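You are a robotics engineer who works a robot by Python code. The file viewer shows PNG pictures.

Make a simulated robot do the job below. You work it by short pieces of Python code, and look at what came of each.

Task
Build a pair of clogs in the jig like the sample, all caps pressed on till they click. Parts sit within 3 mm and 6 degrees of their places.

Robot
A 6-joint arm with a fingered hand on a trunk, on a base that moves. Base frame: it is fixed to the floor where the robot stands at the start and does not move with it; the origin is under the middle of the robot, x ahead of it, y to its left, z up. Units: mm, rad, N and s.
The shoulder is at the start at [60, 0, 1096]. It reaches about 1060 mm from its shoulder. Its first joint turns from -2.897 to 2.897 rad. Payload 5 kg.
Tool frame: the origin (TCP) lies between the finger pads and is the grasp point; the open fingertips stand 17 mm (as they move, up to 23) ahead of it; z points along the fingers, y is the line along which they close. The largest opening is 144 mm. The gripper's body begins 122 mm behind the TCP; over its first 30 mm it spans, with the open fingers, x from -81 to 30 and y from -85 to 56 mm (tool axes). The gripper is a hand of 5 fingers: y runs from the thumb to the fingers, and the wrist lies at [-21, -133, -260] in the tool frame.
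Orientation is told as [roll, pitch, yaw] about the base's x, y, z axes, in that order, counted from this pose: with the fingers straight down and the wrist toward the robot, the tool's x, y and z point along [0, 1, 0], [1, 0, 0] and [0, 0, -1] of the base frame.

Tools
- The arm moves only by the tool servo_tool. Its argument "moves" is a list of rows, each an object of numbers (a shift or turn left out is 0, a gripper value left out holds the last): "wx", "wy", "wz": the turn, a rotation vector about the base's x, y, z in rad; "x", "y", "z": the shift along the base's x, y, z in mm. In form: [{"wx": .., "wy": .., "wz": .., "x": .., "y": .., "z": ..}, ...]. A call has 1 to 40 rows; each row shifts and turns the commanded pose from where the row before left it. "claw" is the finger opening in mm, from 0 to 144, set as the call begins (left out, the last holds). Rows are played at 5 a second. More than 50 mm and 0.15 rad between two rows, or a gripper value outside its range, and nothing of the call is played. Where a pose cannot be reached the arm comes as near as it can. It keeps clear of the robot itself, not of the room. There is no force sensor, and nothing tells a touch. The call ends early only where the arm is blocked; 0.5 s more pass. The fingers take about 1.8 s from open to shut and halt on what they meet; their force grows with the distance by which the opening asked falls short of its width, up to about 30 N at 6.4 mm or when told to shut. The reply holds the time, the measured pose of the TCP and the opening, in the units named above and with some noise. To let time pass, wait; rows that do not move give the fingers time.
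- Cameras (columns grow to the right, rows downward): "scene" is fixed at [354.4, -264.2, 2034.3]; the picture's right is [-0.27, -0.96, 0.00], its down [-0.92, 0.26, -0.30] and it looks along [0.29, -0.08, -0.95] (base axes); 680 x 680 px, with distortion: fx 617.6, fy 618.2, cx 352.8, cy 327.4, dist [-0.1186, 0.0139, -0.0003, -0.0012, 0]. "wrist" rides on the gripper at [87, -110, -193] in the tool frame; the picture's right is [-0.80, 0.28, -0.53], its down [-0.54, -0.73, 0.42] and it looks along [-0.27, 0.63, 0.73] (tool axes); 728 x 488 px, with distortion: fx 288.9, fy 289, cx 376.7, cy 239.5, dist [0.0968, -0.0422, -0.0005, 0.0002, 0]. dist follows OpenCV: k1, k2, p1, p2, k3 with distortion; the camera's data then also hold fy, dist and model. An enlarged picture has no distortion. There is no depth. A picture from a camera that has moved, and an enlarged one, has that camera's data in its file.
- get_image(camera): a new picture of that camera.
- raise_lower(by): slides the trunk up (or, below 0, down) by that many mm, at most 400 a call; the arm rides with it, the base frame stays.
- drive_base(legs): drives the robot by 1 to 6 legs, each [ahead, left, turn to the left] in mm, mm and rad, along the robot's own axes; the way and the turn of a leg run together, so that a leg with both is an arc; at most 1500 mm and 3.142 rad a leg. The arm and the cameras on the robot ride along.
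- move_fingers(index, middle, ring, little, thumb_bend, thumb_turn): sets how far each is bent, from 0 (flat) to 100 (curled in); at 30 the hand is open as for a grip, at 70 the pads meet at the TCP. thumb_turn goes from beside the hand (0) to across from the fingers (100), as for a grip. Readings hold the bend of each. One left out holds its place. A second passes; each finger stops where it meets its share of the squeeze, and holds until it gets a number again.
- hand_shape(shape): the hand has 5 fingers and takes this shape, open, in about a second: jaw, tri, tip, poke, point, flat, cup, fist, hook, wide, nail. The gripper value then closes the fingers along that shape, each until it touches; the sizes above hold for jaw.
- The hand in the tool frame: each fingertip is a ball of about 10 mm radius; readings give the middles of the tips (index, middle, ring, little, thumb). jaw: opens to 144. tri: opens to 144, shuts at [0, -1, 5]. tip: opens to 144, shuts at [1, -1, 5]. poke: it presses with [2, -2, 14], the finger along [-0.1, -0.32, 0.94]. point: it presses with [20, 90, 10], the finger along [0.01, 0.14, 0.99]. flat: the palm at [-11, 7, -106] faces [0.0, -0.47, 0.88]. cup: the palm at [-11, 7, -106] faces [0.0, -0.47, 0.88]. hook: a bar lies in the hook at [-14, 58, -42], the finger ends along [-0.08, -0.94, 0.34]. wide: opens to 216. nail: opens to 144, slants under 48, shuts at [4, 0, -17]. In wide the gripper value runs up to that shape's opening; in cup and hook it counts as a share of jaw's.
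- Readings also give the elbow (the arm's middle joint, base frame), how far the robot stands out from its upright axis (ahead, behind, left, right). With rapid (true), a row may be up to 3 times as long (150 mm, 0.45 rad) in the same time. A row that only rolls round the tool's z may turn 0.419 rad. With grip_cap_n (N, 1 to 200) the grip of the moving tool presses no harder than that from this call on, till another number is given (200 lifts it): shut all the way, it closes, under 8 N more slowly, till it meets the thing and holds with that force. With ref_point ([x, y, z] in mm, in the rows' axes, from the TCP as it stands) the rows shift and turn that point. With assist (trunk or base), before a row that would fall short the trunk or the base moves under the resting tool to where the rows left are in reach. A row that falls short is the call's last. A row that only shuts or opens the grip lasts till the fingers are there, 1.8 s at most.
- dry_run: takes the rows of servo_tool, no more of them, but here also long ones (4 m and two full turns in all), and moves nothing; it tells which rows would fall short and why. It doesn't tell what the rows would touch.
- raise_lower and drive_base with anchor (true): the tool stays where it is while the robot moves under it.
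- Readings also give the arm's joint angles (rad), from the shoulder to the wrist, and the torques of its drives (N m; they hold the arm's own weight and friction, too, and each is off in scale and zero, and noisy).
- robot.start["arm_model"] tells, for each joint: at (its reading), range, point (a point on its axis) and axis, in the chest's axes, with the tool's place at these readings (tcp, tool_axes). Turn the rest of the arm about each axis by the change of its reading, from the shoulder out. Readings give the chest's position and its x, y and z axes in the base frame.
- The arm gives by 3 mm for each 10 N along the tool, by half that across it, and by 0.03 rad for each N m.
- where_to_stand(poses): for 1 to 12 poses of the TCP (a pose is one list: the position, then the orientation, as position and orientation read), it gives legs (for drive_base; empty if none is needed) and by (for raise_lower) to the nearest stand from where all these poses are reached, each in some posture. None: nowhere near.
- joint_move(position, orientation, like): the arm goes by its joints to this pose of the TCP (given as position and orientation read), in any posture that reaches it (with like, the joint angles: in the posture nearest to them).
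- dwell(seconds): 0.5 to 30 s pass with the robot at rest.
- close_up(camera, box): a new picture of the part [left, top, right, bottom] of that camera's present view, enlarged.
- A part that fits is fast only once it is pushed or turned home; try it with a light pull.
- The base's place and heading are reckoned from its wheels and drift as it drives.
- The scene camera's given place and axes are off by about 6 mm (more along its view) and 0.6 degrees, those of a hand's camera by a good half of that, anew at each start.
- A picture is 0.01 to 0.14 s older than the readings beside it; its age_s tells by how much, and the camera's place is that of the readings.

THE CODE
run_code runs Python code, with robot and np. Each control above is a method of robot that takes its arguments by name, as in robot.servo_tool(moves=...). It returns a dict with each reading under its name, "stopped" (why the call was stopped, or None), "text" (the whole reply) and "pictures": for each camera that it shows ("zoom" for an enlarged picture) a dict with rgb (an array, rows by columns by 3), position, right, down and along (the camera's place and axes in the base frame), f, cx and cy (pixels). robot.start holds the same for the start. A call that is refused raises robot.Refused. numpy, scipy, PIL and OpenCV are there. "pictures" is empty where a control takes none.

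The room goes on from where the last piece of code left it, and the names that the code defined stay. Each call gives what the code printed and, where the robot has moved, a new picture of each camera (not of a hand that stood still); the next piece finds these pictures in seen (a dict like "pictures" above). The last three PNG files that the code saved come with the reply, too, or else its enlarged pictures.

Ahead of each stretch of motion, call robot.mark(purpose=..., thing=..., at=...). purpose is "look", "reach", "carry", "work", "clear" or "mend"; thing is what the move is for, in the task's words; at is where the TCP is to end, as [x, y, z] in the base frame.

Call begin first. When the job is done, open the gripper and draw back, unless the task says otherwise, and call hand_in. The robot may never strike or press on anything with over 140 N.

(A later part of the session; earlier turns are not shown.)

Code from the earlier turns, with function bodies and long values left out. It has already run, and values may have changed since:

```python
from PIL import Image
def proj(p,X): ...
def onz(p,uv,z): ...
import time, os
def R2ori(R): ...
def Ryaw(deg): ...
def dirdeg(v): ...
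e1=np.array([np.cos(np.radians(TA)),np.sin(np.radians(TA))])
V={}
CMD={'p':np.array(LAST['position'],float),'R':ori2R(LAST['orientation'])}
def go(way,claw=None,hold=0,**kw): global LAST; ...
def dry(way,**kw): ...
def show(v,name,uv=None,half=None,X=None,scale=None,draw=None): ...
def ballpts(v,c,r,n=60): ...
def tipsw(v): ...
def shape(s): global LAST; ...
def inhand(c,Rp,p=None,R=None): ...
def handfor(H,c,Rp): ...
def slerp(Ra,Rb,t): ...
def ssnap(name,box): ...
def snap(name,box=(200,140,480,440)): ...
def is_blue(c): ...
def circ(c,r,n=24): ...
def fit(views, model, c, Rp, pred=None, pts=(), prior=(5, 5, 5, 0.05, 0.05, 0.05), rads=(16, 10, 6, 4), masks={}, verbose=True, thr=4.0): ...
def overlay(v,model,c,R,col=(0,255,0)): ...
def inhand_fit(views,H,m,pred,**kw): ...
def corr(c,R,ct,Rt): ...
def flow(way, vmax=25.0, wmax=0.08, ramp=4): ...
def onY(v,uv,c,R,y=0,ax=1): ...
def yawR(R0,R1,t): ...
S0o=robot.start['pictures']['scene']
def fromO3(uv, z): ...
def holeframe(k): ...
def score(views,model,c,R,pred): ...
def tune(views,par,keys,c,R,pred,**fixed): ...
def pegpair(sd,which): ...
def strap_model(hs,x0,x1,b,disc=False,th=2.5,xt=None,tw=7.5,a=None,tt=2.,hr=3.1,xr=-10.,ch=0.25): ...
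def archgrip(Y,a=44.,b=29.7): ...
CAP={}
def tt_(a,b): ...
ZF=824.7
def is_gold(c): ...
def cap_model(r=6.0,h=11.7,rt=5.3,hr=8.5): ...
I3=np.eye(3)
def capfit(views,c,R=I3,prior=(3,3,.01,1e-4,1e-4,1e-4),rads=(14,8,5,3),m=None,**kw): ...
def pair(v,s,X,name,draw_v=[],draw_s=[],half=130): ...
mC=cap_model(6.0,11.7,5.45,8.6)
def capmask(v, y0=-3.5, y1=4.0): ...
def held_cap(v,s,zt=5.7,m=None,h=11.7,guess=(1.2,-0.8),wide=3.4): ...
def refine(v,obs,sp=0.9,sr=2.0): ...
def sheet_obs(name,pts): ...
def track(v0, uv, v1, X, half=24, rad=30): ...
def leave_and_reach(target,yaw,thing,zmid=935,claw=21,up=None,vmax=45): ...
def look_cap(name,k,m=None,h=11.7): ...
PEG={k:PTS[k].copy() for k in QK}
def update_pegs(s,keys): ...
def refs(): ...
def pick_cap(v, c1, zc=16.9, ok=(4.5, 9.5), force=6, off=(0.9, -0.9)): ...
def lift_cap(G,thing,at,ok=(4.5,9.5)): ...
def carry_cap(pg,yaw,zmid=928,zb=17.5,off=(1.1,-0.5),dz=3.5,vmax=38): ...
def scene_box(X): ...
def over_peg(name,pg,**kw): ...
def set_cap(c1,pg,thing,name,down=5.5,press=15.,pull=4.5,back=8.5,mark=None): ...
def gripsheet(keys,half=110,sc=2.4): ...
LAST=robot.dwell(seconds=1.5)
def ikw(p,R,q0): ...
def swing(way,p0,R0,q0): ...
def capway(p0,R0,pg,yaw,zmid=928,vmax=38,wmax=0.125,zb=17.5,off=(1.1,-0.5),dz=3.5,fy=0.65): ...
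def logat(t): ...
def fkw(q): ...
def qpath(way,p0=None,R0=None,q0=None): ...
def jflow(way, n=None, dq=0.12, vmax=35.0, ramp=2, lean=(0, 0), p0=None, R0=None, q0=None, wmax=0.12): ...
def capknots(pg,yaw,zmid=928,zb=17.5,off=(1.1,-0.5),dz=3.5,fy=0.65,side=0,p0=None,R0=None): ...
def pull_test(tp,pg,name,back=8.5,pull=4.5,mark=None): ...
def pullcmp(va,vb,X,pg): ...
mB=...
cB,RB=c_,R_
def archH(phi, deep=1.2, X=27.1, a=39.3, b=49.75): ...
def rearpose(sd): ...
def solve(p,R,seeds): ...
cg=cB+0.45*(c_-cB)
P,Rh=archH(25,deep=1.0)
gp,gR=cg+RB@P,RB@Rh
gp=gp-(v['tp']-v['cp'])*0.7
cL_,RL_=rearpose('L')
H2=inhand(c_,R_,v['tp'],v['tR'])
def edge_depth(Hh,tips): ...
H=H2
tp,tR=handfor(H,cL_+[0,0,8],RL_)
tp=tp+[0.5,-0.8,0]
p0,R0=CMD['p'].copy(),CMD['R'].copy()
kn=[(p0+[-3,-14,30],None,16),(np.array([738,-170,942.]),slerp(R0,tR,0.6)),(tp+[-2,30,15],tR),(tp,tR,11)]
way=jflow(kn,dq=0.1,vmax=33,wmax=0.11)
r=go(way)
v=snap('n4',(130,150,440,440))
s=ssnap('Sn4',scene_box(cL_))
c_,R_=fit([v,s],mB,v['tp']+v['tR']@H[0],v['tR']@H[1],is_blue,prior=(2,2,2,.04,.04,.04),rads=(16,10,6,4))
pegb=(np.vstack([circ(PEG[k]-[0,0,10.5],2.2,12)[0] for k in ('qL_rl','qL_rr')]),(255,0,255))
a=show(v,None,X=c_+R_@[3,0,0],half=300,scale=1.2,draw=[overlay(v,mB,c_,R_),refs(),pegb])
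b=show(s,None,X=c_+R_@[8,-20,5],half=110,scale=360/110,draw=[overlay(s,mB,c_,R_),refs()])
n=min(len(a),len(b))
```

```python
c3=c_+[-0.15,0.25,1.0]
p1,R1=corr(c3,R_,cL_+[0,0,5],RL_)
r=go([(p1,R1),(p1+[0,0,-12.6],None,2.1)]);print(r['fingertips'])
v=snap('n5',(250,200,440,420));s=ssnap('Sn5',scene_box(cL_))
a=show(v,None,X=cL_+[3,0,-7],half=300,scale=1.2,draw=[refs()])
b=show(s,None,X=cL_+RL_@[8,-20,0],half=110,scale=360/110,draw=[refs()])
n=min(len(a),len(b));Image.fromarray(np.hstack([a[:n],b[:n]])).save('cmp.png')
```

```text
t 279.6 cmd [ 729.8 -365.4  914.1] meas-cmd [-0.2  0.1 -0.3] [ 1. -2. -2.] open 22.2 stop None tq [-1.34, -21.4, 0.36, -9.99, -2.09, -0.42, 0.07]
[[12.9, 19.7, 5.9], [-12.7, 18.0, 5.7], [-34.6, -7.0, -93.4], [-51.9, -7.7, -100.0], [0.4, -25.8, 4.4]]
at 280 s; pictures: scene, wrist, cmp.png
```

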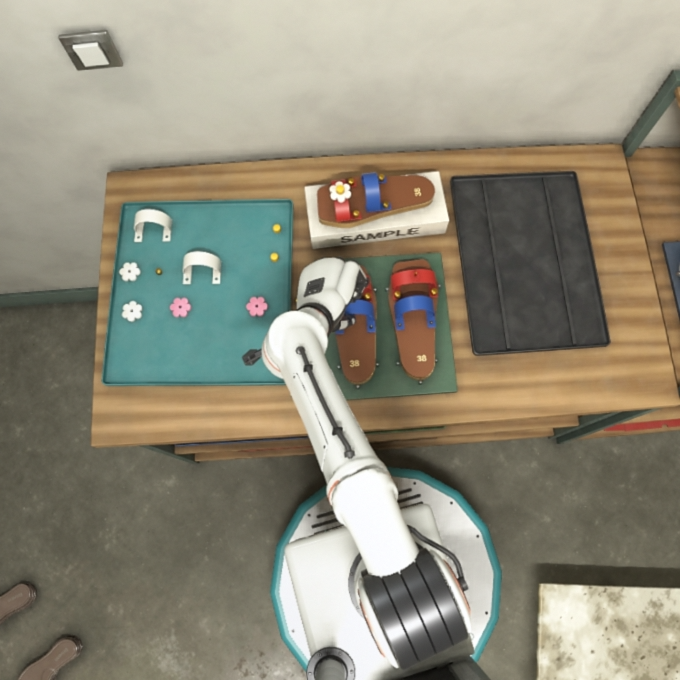

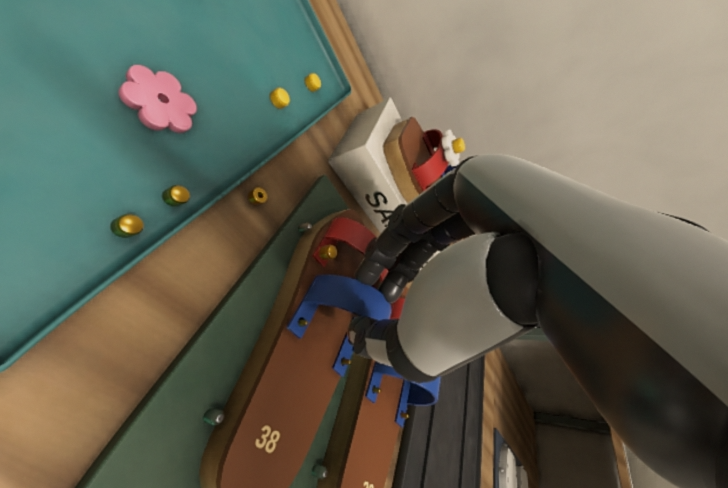

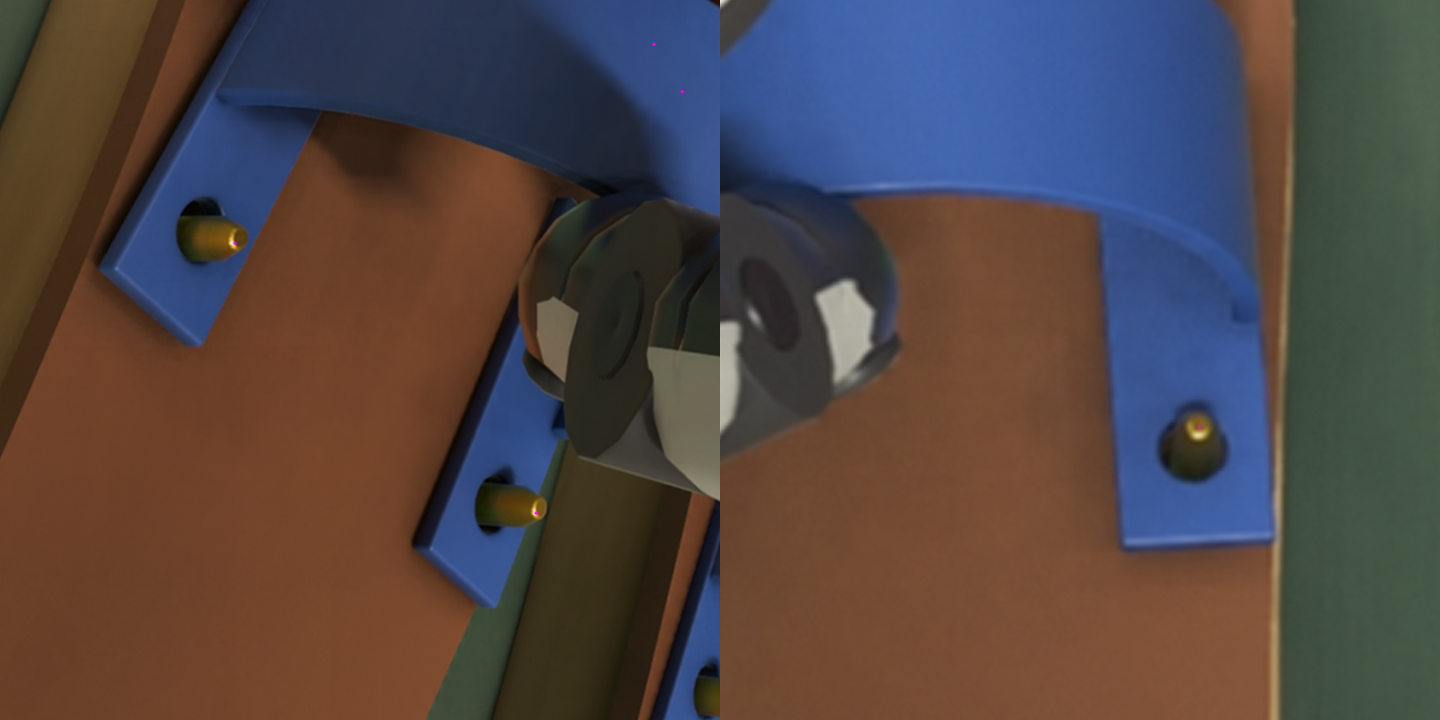

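```python
vy=snap('ye2',(255,65,335,120));vd=snap('drop2',(100,175,280,245))
tg=CAP['g7']*[1,1,0]+[0,0,ZF+38];gR=Ryaw(-15)
p0,R0=CMD['p'].copy(),CMD['R'].copy();up=p0+[-1,14,28]
robot.mark(purpose='clear',thing='near blue strap',at=up.tolist())
go([],claw=46,hold=2);go([(up,None,11)])
robot.mark(purpose='reach',thing='gold cap by the tray wall',at=(tg-[0,0,21]).tolist())
shape('tip')
way=flow([(np.array([724,-268,935.]),slerp(R0,gR,0.6)),(tg+[0,-4,28],gR,25),(tg,gR,14)],vmax=28,wmax=0.08,ramp=2)
print(len(way),dry(way+[(tg-[0,0,21],None)])[:25])
r=go(way,claw=15.5,grip_cap_n=30,hold=1);print(r['fingertips'])
v,c1=look_cap('k7','g7');s=ssnap('Sk7',(315,240,465,400));update_pegs(s,['qL_rl','qL_rr','qR_rl','qR_rr'])
a=show(v,None,X=c1+[0,0,5],half=240,scale=1.5,draw=[overlay(v,mC,c1,I3),overlay(v,mC,CAP['g8']-[0,0,11.6],I3)])
b=show(s,None,X=np.array([700,-440,872.]),half=360,scale=1,draw=[refs()])
n=min(len(a),len(b));Image.fromarray(np.hstack([a[:n],b[:n]])).save('cmp.png')
```

```text
t 281.5 cmd [ 729.8 -365.4  914.1] meas-cmd [ 0.2 -0.   0.8] [ 1. -2. -2.] open 44.7 stop None tq [-1.86, -21.13, 0.56, -10.41, -2.13, -0.48, 0.29]
t 282.6 cmd [ 728.8 -351.4  942.1] meas-cmd [ 0.1  0.3 -0.4] [-2. -2. -1.] open 44.8 stop None tq [-0.66, -20.3, 0.05, -10.78, -2.24, -0.71, 0.23]
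t 283.5 cmd [ 728.8 -351.4  942.1] meas-cmd [-1.2  1.1 -1.3] [-2. -2. -2.] open 138.1 stop None tq [-0.34, -20.55, 0.69, -9.93, -2.17, -0.62, 0.15]
[[0.7, 74.7, 6.0], [-13.1, -4.5, -60.9], [-35.0, -9.9, -77.8], [-51.9, -11.8, -88.1], [-0.9, -81.8, 2.6]] [32.0, 91.0, 95.0, 96.0, 28.0, 97.0]
10 every row is in reach
fin
t 286.2 cmd [ 721.  -222.3  862.7] meas-cmd [-1.7  2.4  0.6] [-2. -3. -0.] open 14.0 stop None tq [-1.32, -21.48, 0.32, -10.02, -1.27, -0.75, 0.1]
[[1.3, 15.6, 6.1], [-11.7, -4.8, -67.7], [-35.2, -9.8, -79.3], [-51.1, -12.8, -87.7], [-0.3, -19.7, 3.9]]
fit [ 719.62 -222.12  824.7 ] rpy [ 0.  0. -0.] n [44] inl 0.7 sd [0.09 0.09 0.01] [0.01 0.01 0.01]
cap off [-1.37  0.18 -0.  ] in tool [-1.51 -0.3  37.57] view-cmd [-0.75  1.54 -0.43]
qL_rl moved [0.01 0.05] score 0.79
qL_rr moved [ 0.01 -0.03] score 0.79
qR_rl moved [-0.03 -0.19] score 0.54
qR_rr moved [-0.44 -0.36] score 0.58
at 286 s; pictures: scene, wrist, cmp.png
```

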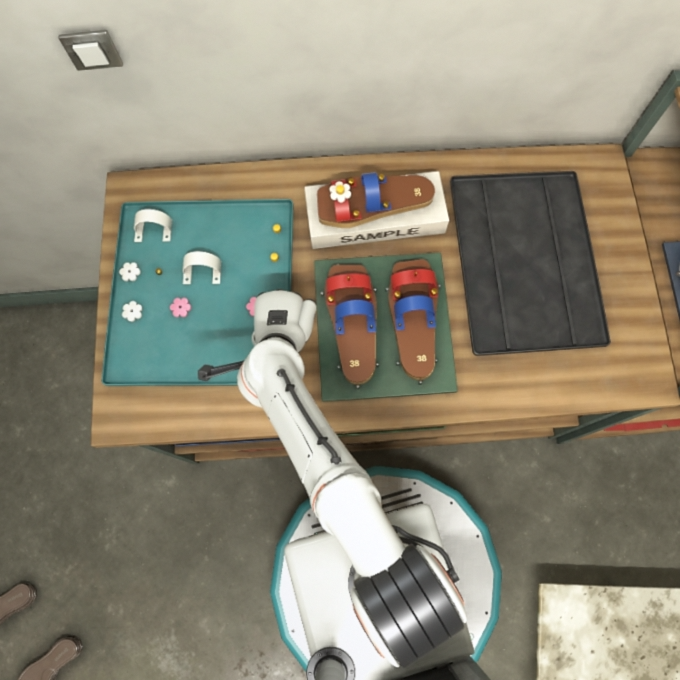

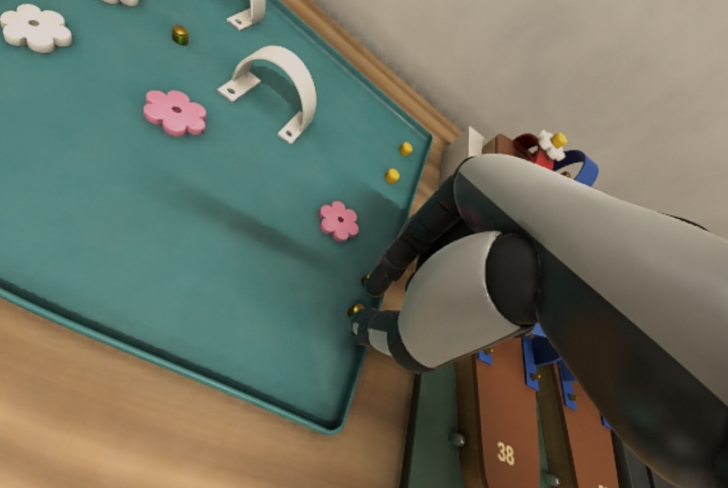

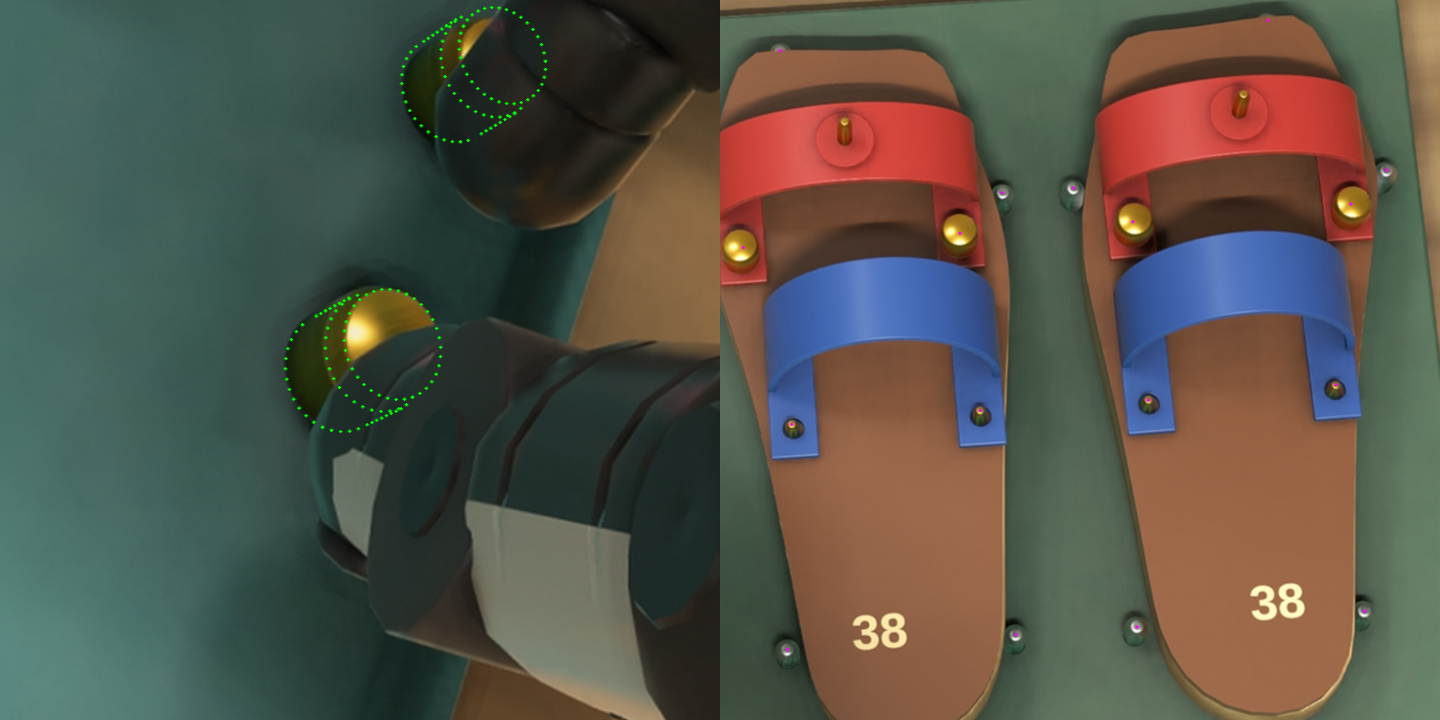

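```python
def cap_in_tool(v,zb,guess=(1,-0.9),m=None,Rc=I3):
    c0=v['tp']+v['tR']@[guess[0],guess[1],zb]
    c,_=capfit([v],c0,m=m,rads=(14,8,5,3),verbose=False);return v['tR'].T@(c-v['tp'])
for k in ('h5','i2','j2','k5a','k5b','j5','j9a'): print(k,cap_in_tool(V[k],17.3).round(2),'tips mid',((V[k]['tips'][0]+V[k]['tips'][4])/2).round(1))
def down_to_cap(v,c1,name,zc=16.3,off=(1.0,-1.2),zf=None,m=None):
    zf=ZF if zf is None else zf
    want=c1-v['tR']@[off[0],off[1],0];G=CMD['p']+(want-v['tp']);G[2]=zf+zc
    r=go([(G+[0,0,12],None,10),(G+[0,0,4],None,4),(G,None,2)])
    va=snap(name,(310,260,430,340));q=cap_in_tool(va,17.3,m=m);print('cap in tool',q.round(2),r['fingertips'][0],r['fingertips'][4])
    return va,q
va,q=down_to_cap(v,c1,'k7a')
cc=va['tp']+va['tR']@q
show(va,'cmp',X=cc+[0,0,6],half=200,scale=2,draw=[overlay(va,mC,cc,I3)])
```

```text
h5 [ 0.97 -1.43 17.3 ] tips mid [ 0.8 -1.3  4.6]
i2 [ 1.82 -1.37 17.3 ] tips mid [ 1.8 -0.8  5. ]
j2 [ 1.82 -0.58 17.3 ] tips mid [0.9 0.  5.6]
k5a [ 0.34 -0.5  17.3 ] tips mid [ 0.4 -1.8  6.2]
k5b [ 0.66 -1.56 17.3 ] tips mid [ 0.4 -1.8  6.2]
j5 [ 1.06 -1.28 17.3 ] tips mid [ 1.  -1.7  6. ]
j9a [ 1.58 -0.77 17.3 ] tips mid [ 0.4 -1.8  5.1]
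t 287.5 cmd [ 721.3 -224.9  841. ] meas-cmd [-0.6  1.2 -0.3] [-2. -3. -0.] open 14.1 stop None tq [-1.01, -19.76, 0.16, -8.61, -1.13, -0.56, 0.07]
cap in tool [ 1.79 -1.22 17.3 ] [0.9, 16.6, 5.6] [-0.3, -19.7, 3.9]
at 288 s; pictures: scene, wrist, cmp.png
```

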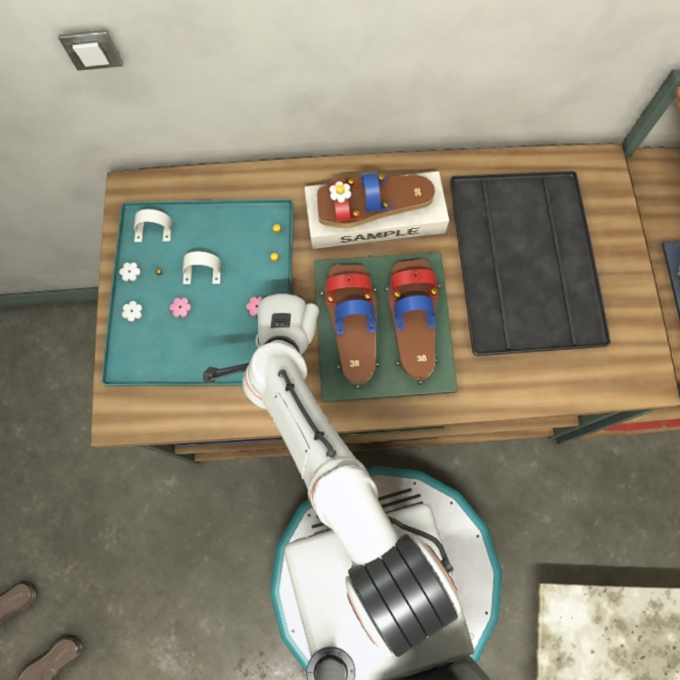

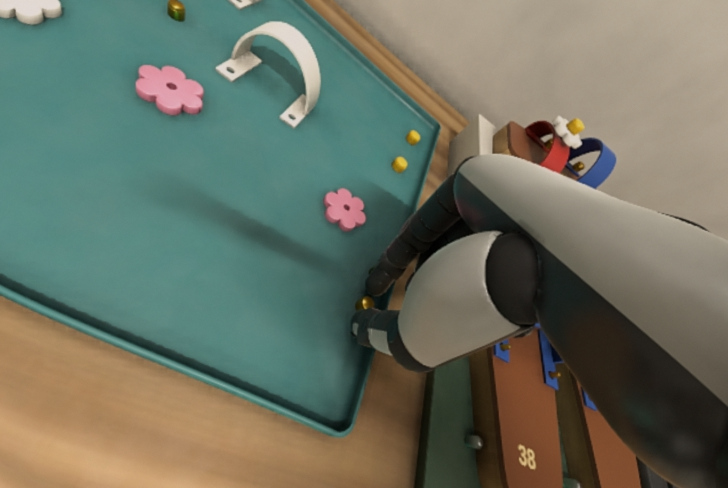

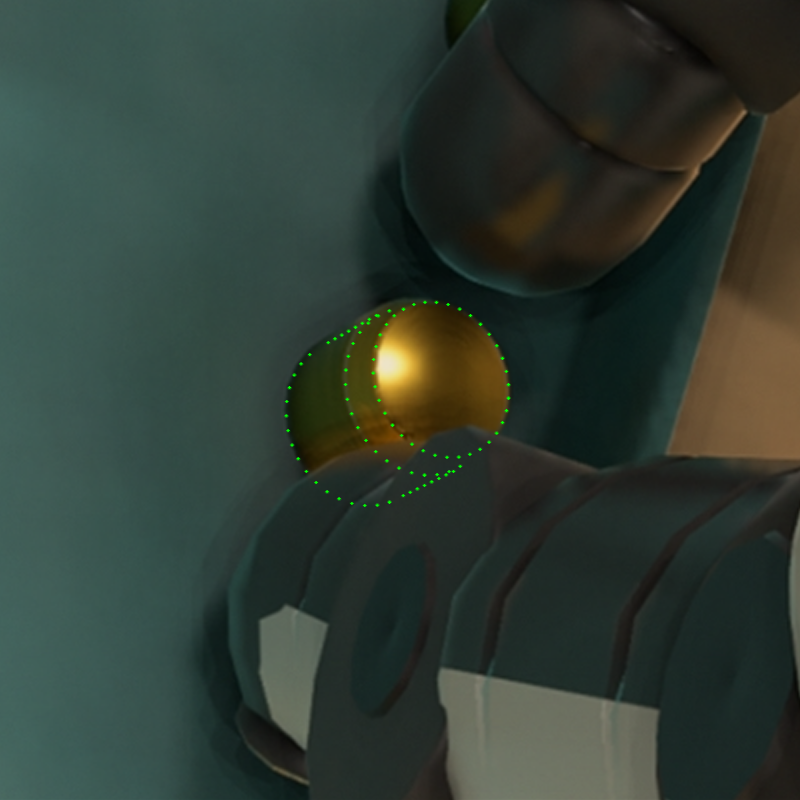

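```python
def close_lift(q,name,thing,at,force=6,dz=-0.8,want=(1.3,-1.2),ok=(2.5,10.5),m=None):
    d=np.array([q[0]-want[0],0,0]);G=CMD['p']+CMD['R']@np.clip(d,-1.5,1.5)+[0,0,dz]
    r=go([(G,None)],claw=0,grip_cap_n=force,hold=4);print(r['fingertips'][0],r['fingertips'][4]);assert ok[0]<r['opening']<ok[1]
    lift_cap(G,thing,at,ok=ok)
    vb=snap(name,(310,260,430,340));q=cap_in_tool(vb,17.3,m=m);print('cap in tool',q.round(2));return vb,q
pg=PEG['qL_rl']
vb,q=close_lift(q,'k7b','gold cap',pg+[0,0,21])
gripsheet(['k7b','k5b','i2','j2'])
```

```text
t 289.0 cmd [ 721.4 -224.5  840.2] meas-cmd [-0.3  1.3  0.4] [ 0. -3. -0.] open 7.3 stop None tq [-2.07, -18.67, -0.08, -7.29, -1.04, -0.58, 0.07]
[1.4, 12.5, 5.2] [-0.2, -13.6, 4.0]
t 290.3 cmd [ 721.4 -224.5  852.2] meas-cmd [-0.2  1.6 -1. ] [-2. -3. -0.] open 6.0 stop None tq [-1.77, -21.36, 0.03, -9.61, -0.94, -0.65, 0.01]
[[0.9, 14.8, 6.4], [-12.3, -4.8, -77.6], [-35.7, -8.0, -88.1], [-52.4, -8.6, -96.1], [-0.2, -13.6, 4.0]]
cap in tool [ 1.61 -1.16 17.3 ]
at 290 s; pictures: scene, wrist, cmp.png
```

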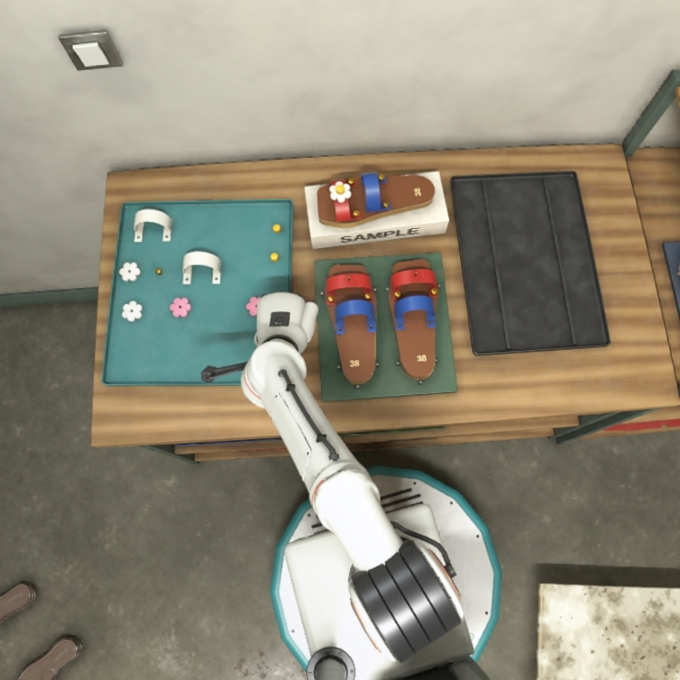

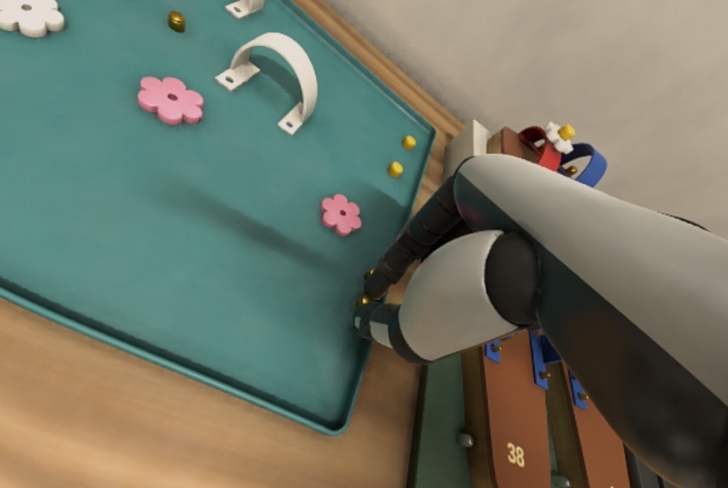

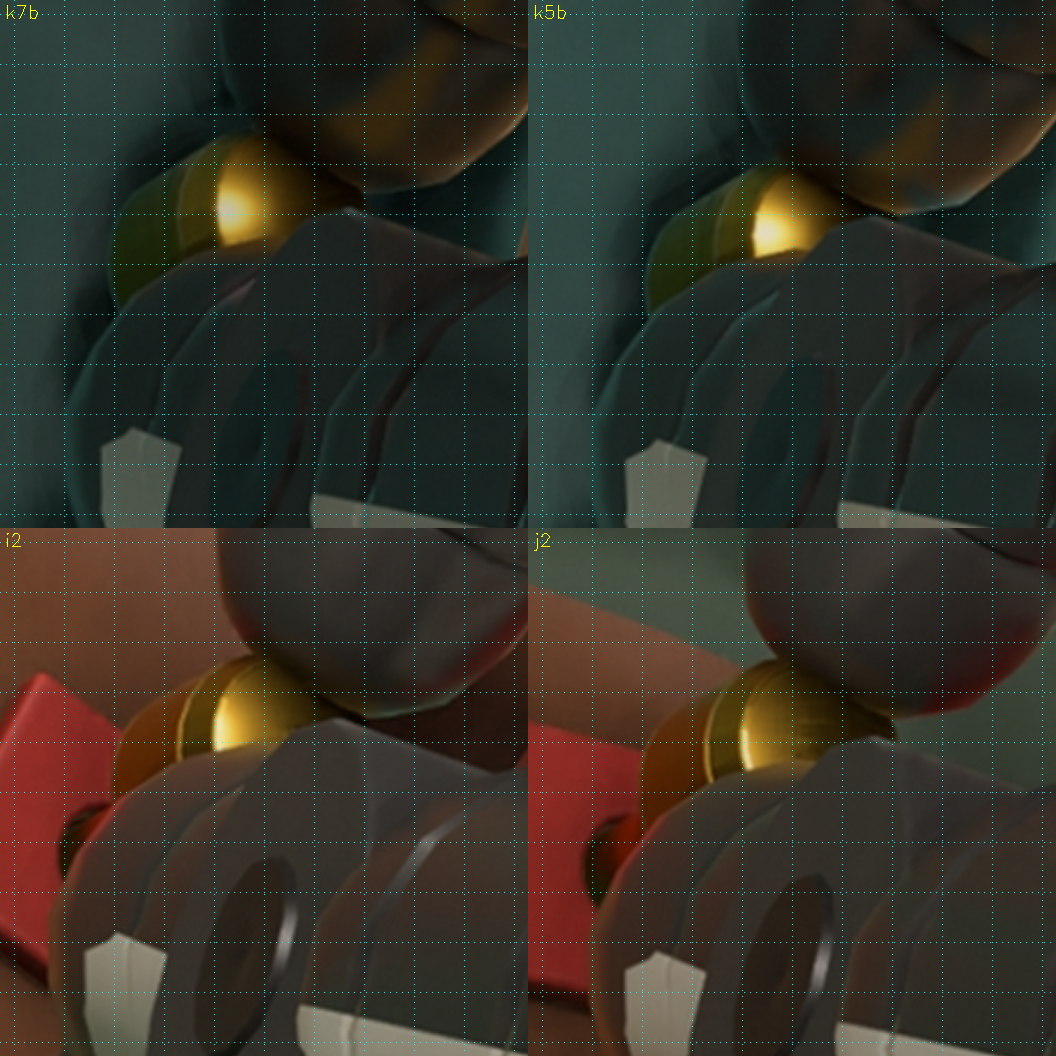

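```python
def rearknots(pg,yaw,mid,fy,zb=17.5,off=(1.0,0.1),dz=3.5,zmid=906):
    p0,R0=CMD['p'],CMD['R'];tR=Ryaw(yaw);tp=pg+[0,0,dz+zb+0.4]-tR@[off[0],off[1],0]
    b=np.r_[mid,zmid];d=b-p0;d[2]=0;d/=np.linalg.norm(d);heel=-np.r_[e1,0]
    d2=tp-b;d2[2]=0;d2/=np.linalg.norm(d2)
    a=p0+d*10+[0,0,28];c=tp-d2*16+heel*10;c[2]=tp[2]+10
    return [(a,None,16),(b,yawR(R0,tR,fy)),(c,tR,26),(tp,tR,10)]
def best_carry(kn,n=None,leans=((0,0),(-12,5),(-8,-5),(-15,0)),**kw):
    out=[]
    for lean in leans:
        way=jflow(kn,n=n,lean=lean,**kw);sw=swing(way,CMD['p'],CMD['R'],LAST['joint angles']);print(lean,sw);out.append((np.hypot(sw[1][0],sw[1][2])*sw[0],way))
    return min(out,key=lambda o:o[0])[1]
kn=rearknots(pg,65,[688,-282],0.7)
way=best_carry(kn,dq=0.12,leans=((0,0),(-10,4)))
print(dry(way+[(kn[-1][0]-[0,0,19],None)])[:25])
```

```text
(0, 0) (32, array([  8.,  76., -73.]), np.float64(0.12))
(-10, 4) (32, array([  2.,  71., -73.]), np.float64(0.12))
every row is in reach
fin
at 290 s; pictures: scene, wrist
```

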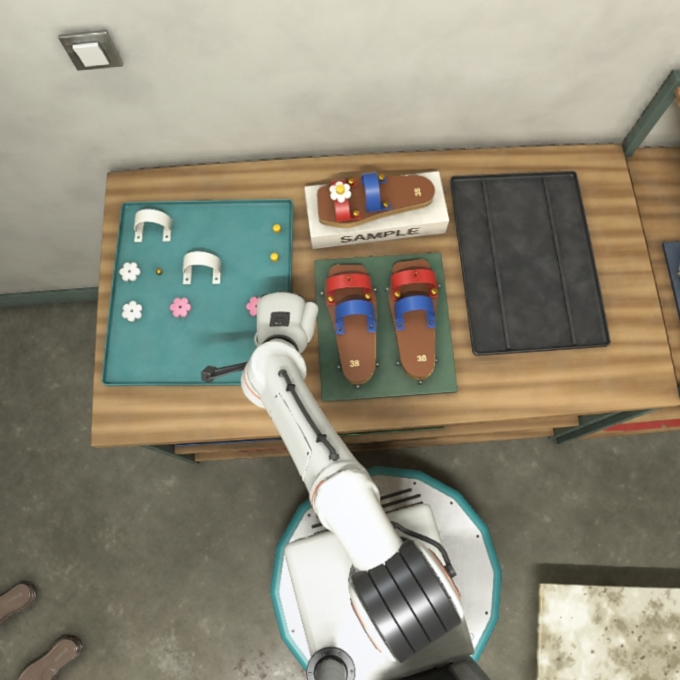

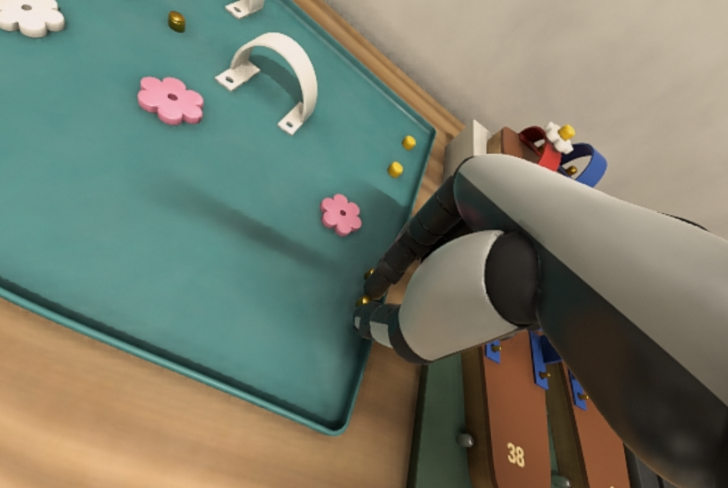

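```python
way=jflow(kn,dq=0.115)
r=go(way);print(len(way),r['fingertips'],r['joint angles']);assert r['opening']>2
def over_peg2(name,pg,m=None,zb=17.8):
    m=m or mC
    v=snap(name,(310,255,430,335));s=ssnap('S'+name,scene_box(pg))
    q=cap_in_tool(v,17.3,m=m);c0=v['tp']+v['tR']@q;c0[2]=CMD['p'][2]-zb;print('wrist: in tool',q.round(2),'cap-peg',(c0-pg).round(2))
    ty=CMD['R'][:,1];mk={s['name']:lambda P,e:(np.abs(P@ty-0.6)<2.8)|((P[:,2]<1)&(P@ty>-2)&(P@ty<3))}
    try: c1,_=capfit([s],c0,masks=mk,m=m,rads=(10,6,4,4),prior=(1.2,1.0,.01,1e-4,1e-4,1e-4))
    except ValueError: c1=c0;print('not seen by the scene camera')
    print('cap - peg',(c1-pg).round(2));pb=(circ(pg-[0,0,8],2.2)[0],(255,0,255))
    pair(v,s,c1+[0,0,4],'cmp2',half=110,draw_v=[refs(),overlay(v,m,c1,I3),pb],draw_s=[refs(),overlay(s,m,c1,I3),pb])
    return v,s,c1
v,s,c1=over_peg2('l7',pg)
show(s,'cmp',X=pg+[10,-20,10],half=230,scale=1.8)
```

```text
t 297.6 cmd [ 704.8 -341.5  893.8] meas-cmd [ 0.2  1.4 -0.6] [ 2. -2.  1.] open 0.0 stop None tq [-2.1, -25.1, -0.17, -8.79, 3.12, 0.74, 0.13]
34 [[1.9, 8.0, 5.6], [-12.0, -2.8, -83.0], [-34.7, -6.1, -92.7], [-52.3, -8.7, -99.6], [0.1, -8.3, 3.6]] [0.342, 0.192, 0.0, 1.908, 0.379, 1.295, -2.199]
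Traceback (most recent call last):
  File "code137", line 2, in <module>
    r=go(way);print(len(way),r['fingertips'],r['joint angles']);assert r['opening']>2
                                                                       ^^^^^^^^^^^^^^
AssertionError
at 298 s; pictures: scene, wrist
```

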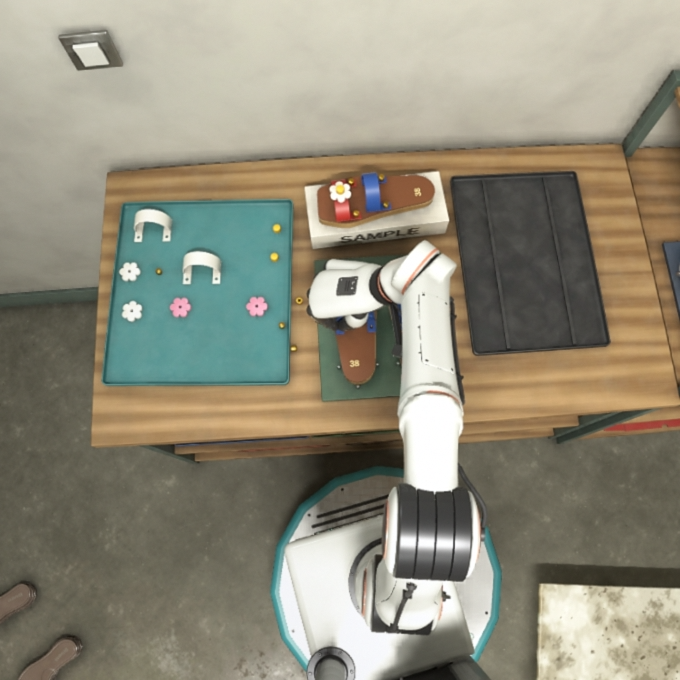

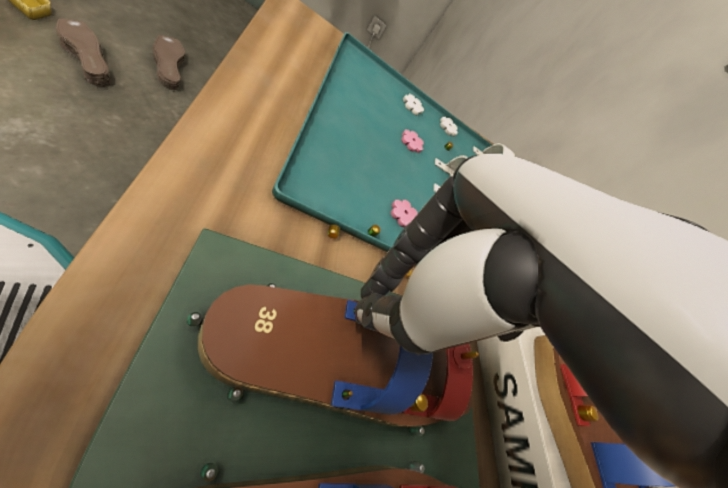

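```python
s=ssnap('Sdrop2',(240,275,352,387));v=snap('drop3',(300,200,420,280))
u=proj(s,onz(S0o,(294,348),826))[0]
Image.fromarray(s['rgb']).save('cmp2.png')
Image.fromarray(v['rgb']).save('cmp.png');print(s['rgb'].shape,v['rgb'].shape)
Q=qpath(way,p0=logat(290.3)[1],R0=logat(290.3)[2],q0=logat(290.3)[5])
for w,q in zip(way,Q[1:]): print(w[0].round(0),np.degrees(R2ori(w[1]))[2].round(0),q.round(2))
```

```text
(665, 665, 3) (469, 705, 3)
[ 720. -226.  859.] -15.0 [-0.25 -0.    0.    2.24 -0.9   0.52  1.02]
[ 718. -230.  874.] -15.0 [-0.25 -0.04  0.    2.23 -0.85  0.55  0.94]
[ 714. -236.  884.] -14.0 [-0.23 -0.07  0.    2.23 -0.8   0.55  0.87]
[ 711. -240.  888.] -12.0 [-0.21 -0.09  0.    2.24 -0.73  0.52  0.76]
[ 709. -243.  891.] -10.0 [-0.19 -0.1   0.    2.25 -0.66  0.5   0.65]
[ 707. -245.  892.] -7.0 [-0.17 -0.12  0.    2.26 -0.58  0.48  0.55]
[ 706. -247.  894.] -5.0 [-0.15 -0.12  0.    2.26 -0.5   0.46  0.44]
[ 704. -248.  895.] -3.0 [-0.13 -0.13  0.    2.27 -0.42  0.44  0.32]
[ 703. -250.  896.] -1.0 [-0.11 -0.14  0.    2.27 -0.33  0.43  0.21]
[ 702. -251.  897.] 1.0 [-0.1  -0.14  0.    2.27 -0.25  0.43  0.1 ]
[ 701. -252.  898.] 3.0 [-0.08 -0.14  0.    2.27 -0.17  0.43 -0.02]
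[ 700. -253.  899.] 5.0 [-0.07 -0.15  0.    2.27 -0.09  0.43 -0.13]
[ 699. -255.  900.] 7.0 [-0.05 -0.15  0.    2.27 -0.01  0.43 -0.25]
[ 698. -256.  900.] 9.0 [-0.03 -0.15  0.    2.27  0.07  0.44 -0.37]
[ 697. -257.  901.] 11.0 [-0.02 -0.15  0.    2.27  0.14  0.45 -0.48]
[ 696. -259.  902.] 13.0 [-0.   -0.15  0.    2.27  0.21  0.47 -0.6 ]
[ 695. -260.  902.] 15.0 [ 0.02 -0.15  0.    2.26  0.28  0.49 -0.71]
[ 694. -262.  903.] 17.0 [ 0.03 -0.14  0.    2.26  0.33  0.52 -0.82]
[ 693. -263.  903.] 20.0 [ 0.05 -0.14  0.    2.25  0.39  0.55 -0.93]
[ 692. -265.  904.] 22.0 [ 0.07 -0.13  0.    2.24  0.43  0.58 -1.04]
[ 691. -267.  904.] 25.0 [ 0.09 -0.12  0.    2.24  0.47  0.63 -1.15]
[ 690. -270.  905.] 28.0 [ 0.11 -0.11  0.    2.22  0.5   0.67 -1.26]
[ 689. -272.  905.] 32.0 [ 0.14 -0.1   0.    2.21  0.52  0.73 -1.37]
[ 689. -276.  906.] 35.0 [ 0.16 -0.08  0.    2.19  0.53  0.78 -1.47]
[ 688. -280.  906.] 39.0 [ 0.18 -0.06  0.    2.17  0.53  0.85 -1.58]
[ 688. -284.  906.] 43.0 [ 0.2  -0.04  0.    2.14  0.53  0.91 -1.67]
[ 688. -290.  906.] 47.0 [ 0.23 -0.01  0.    2.11  0.51  0.98 -1.78]
[ 688. -297.  906.] 52.0 [ 0.25  0.03  0.    2.07  0.49  1.06 -1.89]
[ 689. -304.  905.] 57.0 [ 0.28  0.06  0.    2.03  0.45  1.15 -2.  ]
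[ 689. -314.  905.] 62.0 [ 0.3   0.1   0.    1.99  0.41  1.23 -2.1 ]
[ 691. -325.  904.] 65.0 [ 0.32  0.13  0.    1.95  0.38  1.29 -2.17]
[ 695. -333.  901.] 65.0 [ 0.33  0.16  0.    1.93  0.37  1.3  -2.19]
[ 701. -339.  896.] 65.0 [ 0.34  0.18  0.    1.91  0.37  1.3  -2.2 ]
[ 705. -341.  894.] 65.0 [ 0.34  0.19  0.    1.9   0.37  1.3  -2.2 ]
at 298 s; pictures: cmp2.png, cmp.png
```

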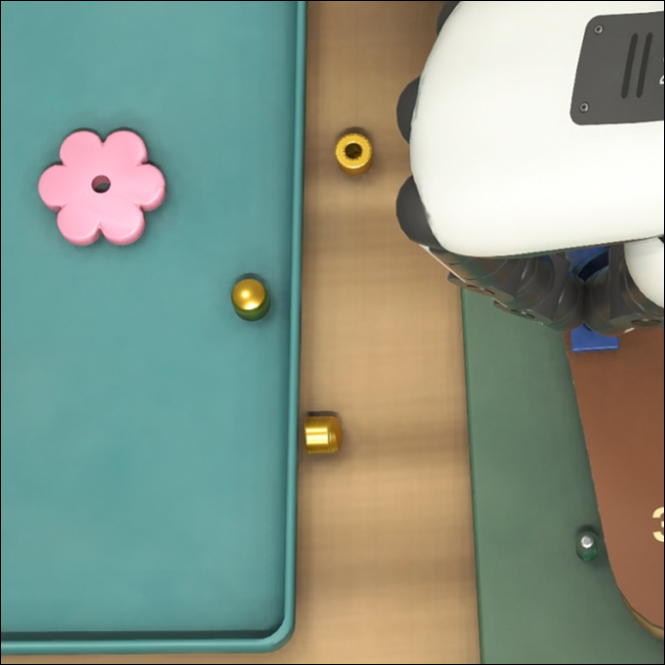

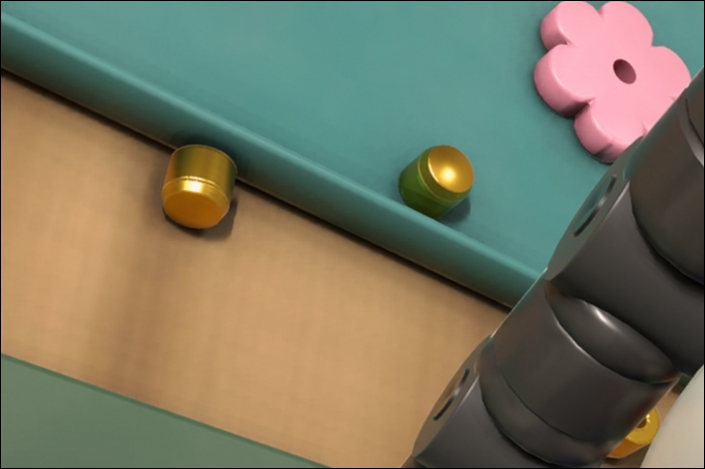

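```python
v=V['h1'];print(v['tips'],v['cp'],np.degrees(R2ori(v['cR'])))
u=proj(v,v['tp']+v['tR']@[3,0,-14])[0]
tw=tipsw(v)
a=show(v,None,uv=u,half=330,scale=1.1,draw=[(ballpts(v,tw[0],9.6),(0,255,0)),(ballpts(v,tw[4],9.6),(0,255,0))])
s_=V['S14'] if 'S14' in V else None
b=show(s_,None,X=v['tp']+[0,0,30],half=220,scale=1.65)
n=min(len(a),len(b));Image.fromarray(np.hstack([a[:n],b[:n]])).save('cmp.png')
v=V['k7a'];tw=tipsw(v)
show(v,'cmp2',X=v['tp']+v['tR']@[0,0,8],half=230,scale=2,draw=[(ballpts(v,tw[0],9.6),(0,255,0)),(ballpts(v,tw[4],9.6),(0,255,0))])
```

```text
[[  4.3  22.6 -14.4]
 [-11.7  -5.1 -67.1]
 [-34.8  -9.2 -77.8]
 [-52.4 -11.  -88.4]
 [  2.8 -23.8 -18. ]] [ 856.56 -213.75  875.  ] [ 0.  0. 63.]
at 298 s; pictures: cmp.png, cmp2.png
```

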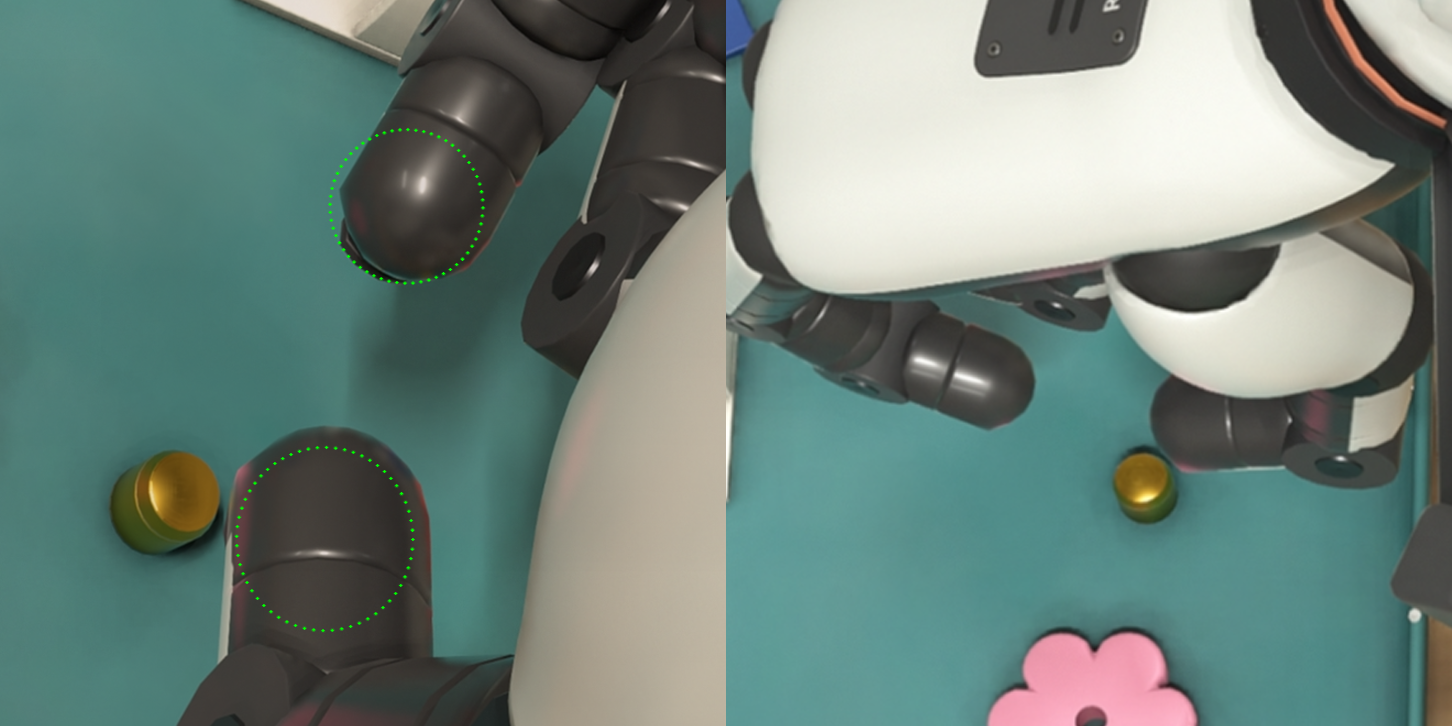

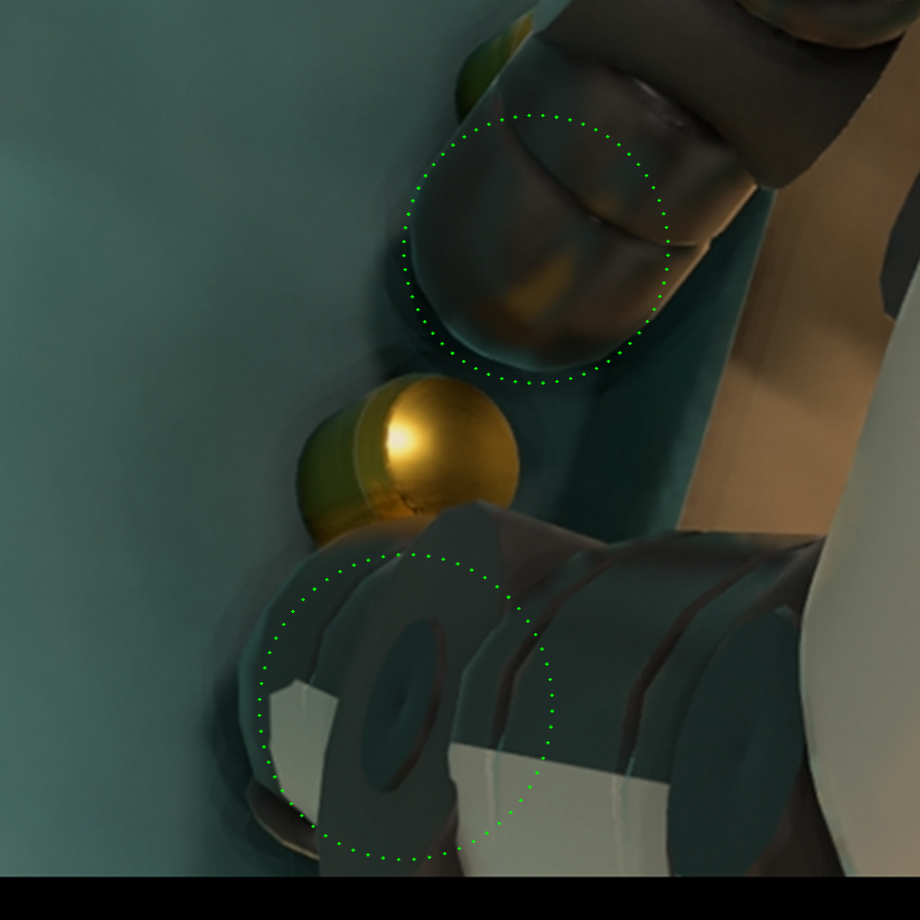

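```python
gripsheet(['h3','h4','h5','h6'],half=75,sc=3.6)
os.rename('cmp.png','cmp2.png')
gripsheet(['k5a','k5c','j5','k7b'],half=75,sc=3.6)
```

```text
at 298 s; pictures: cmp2.png, cmp.png
```

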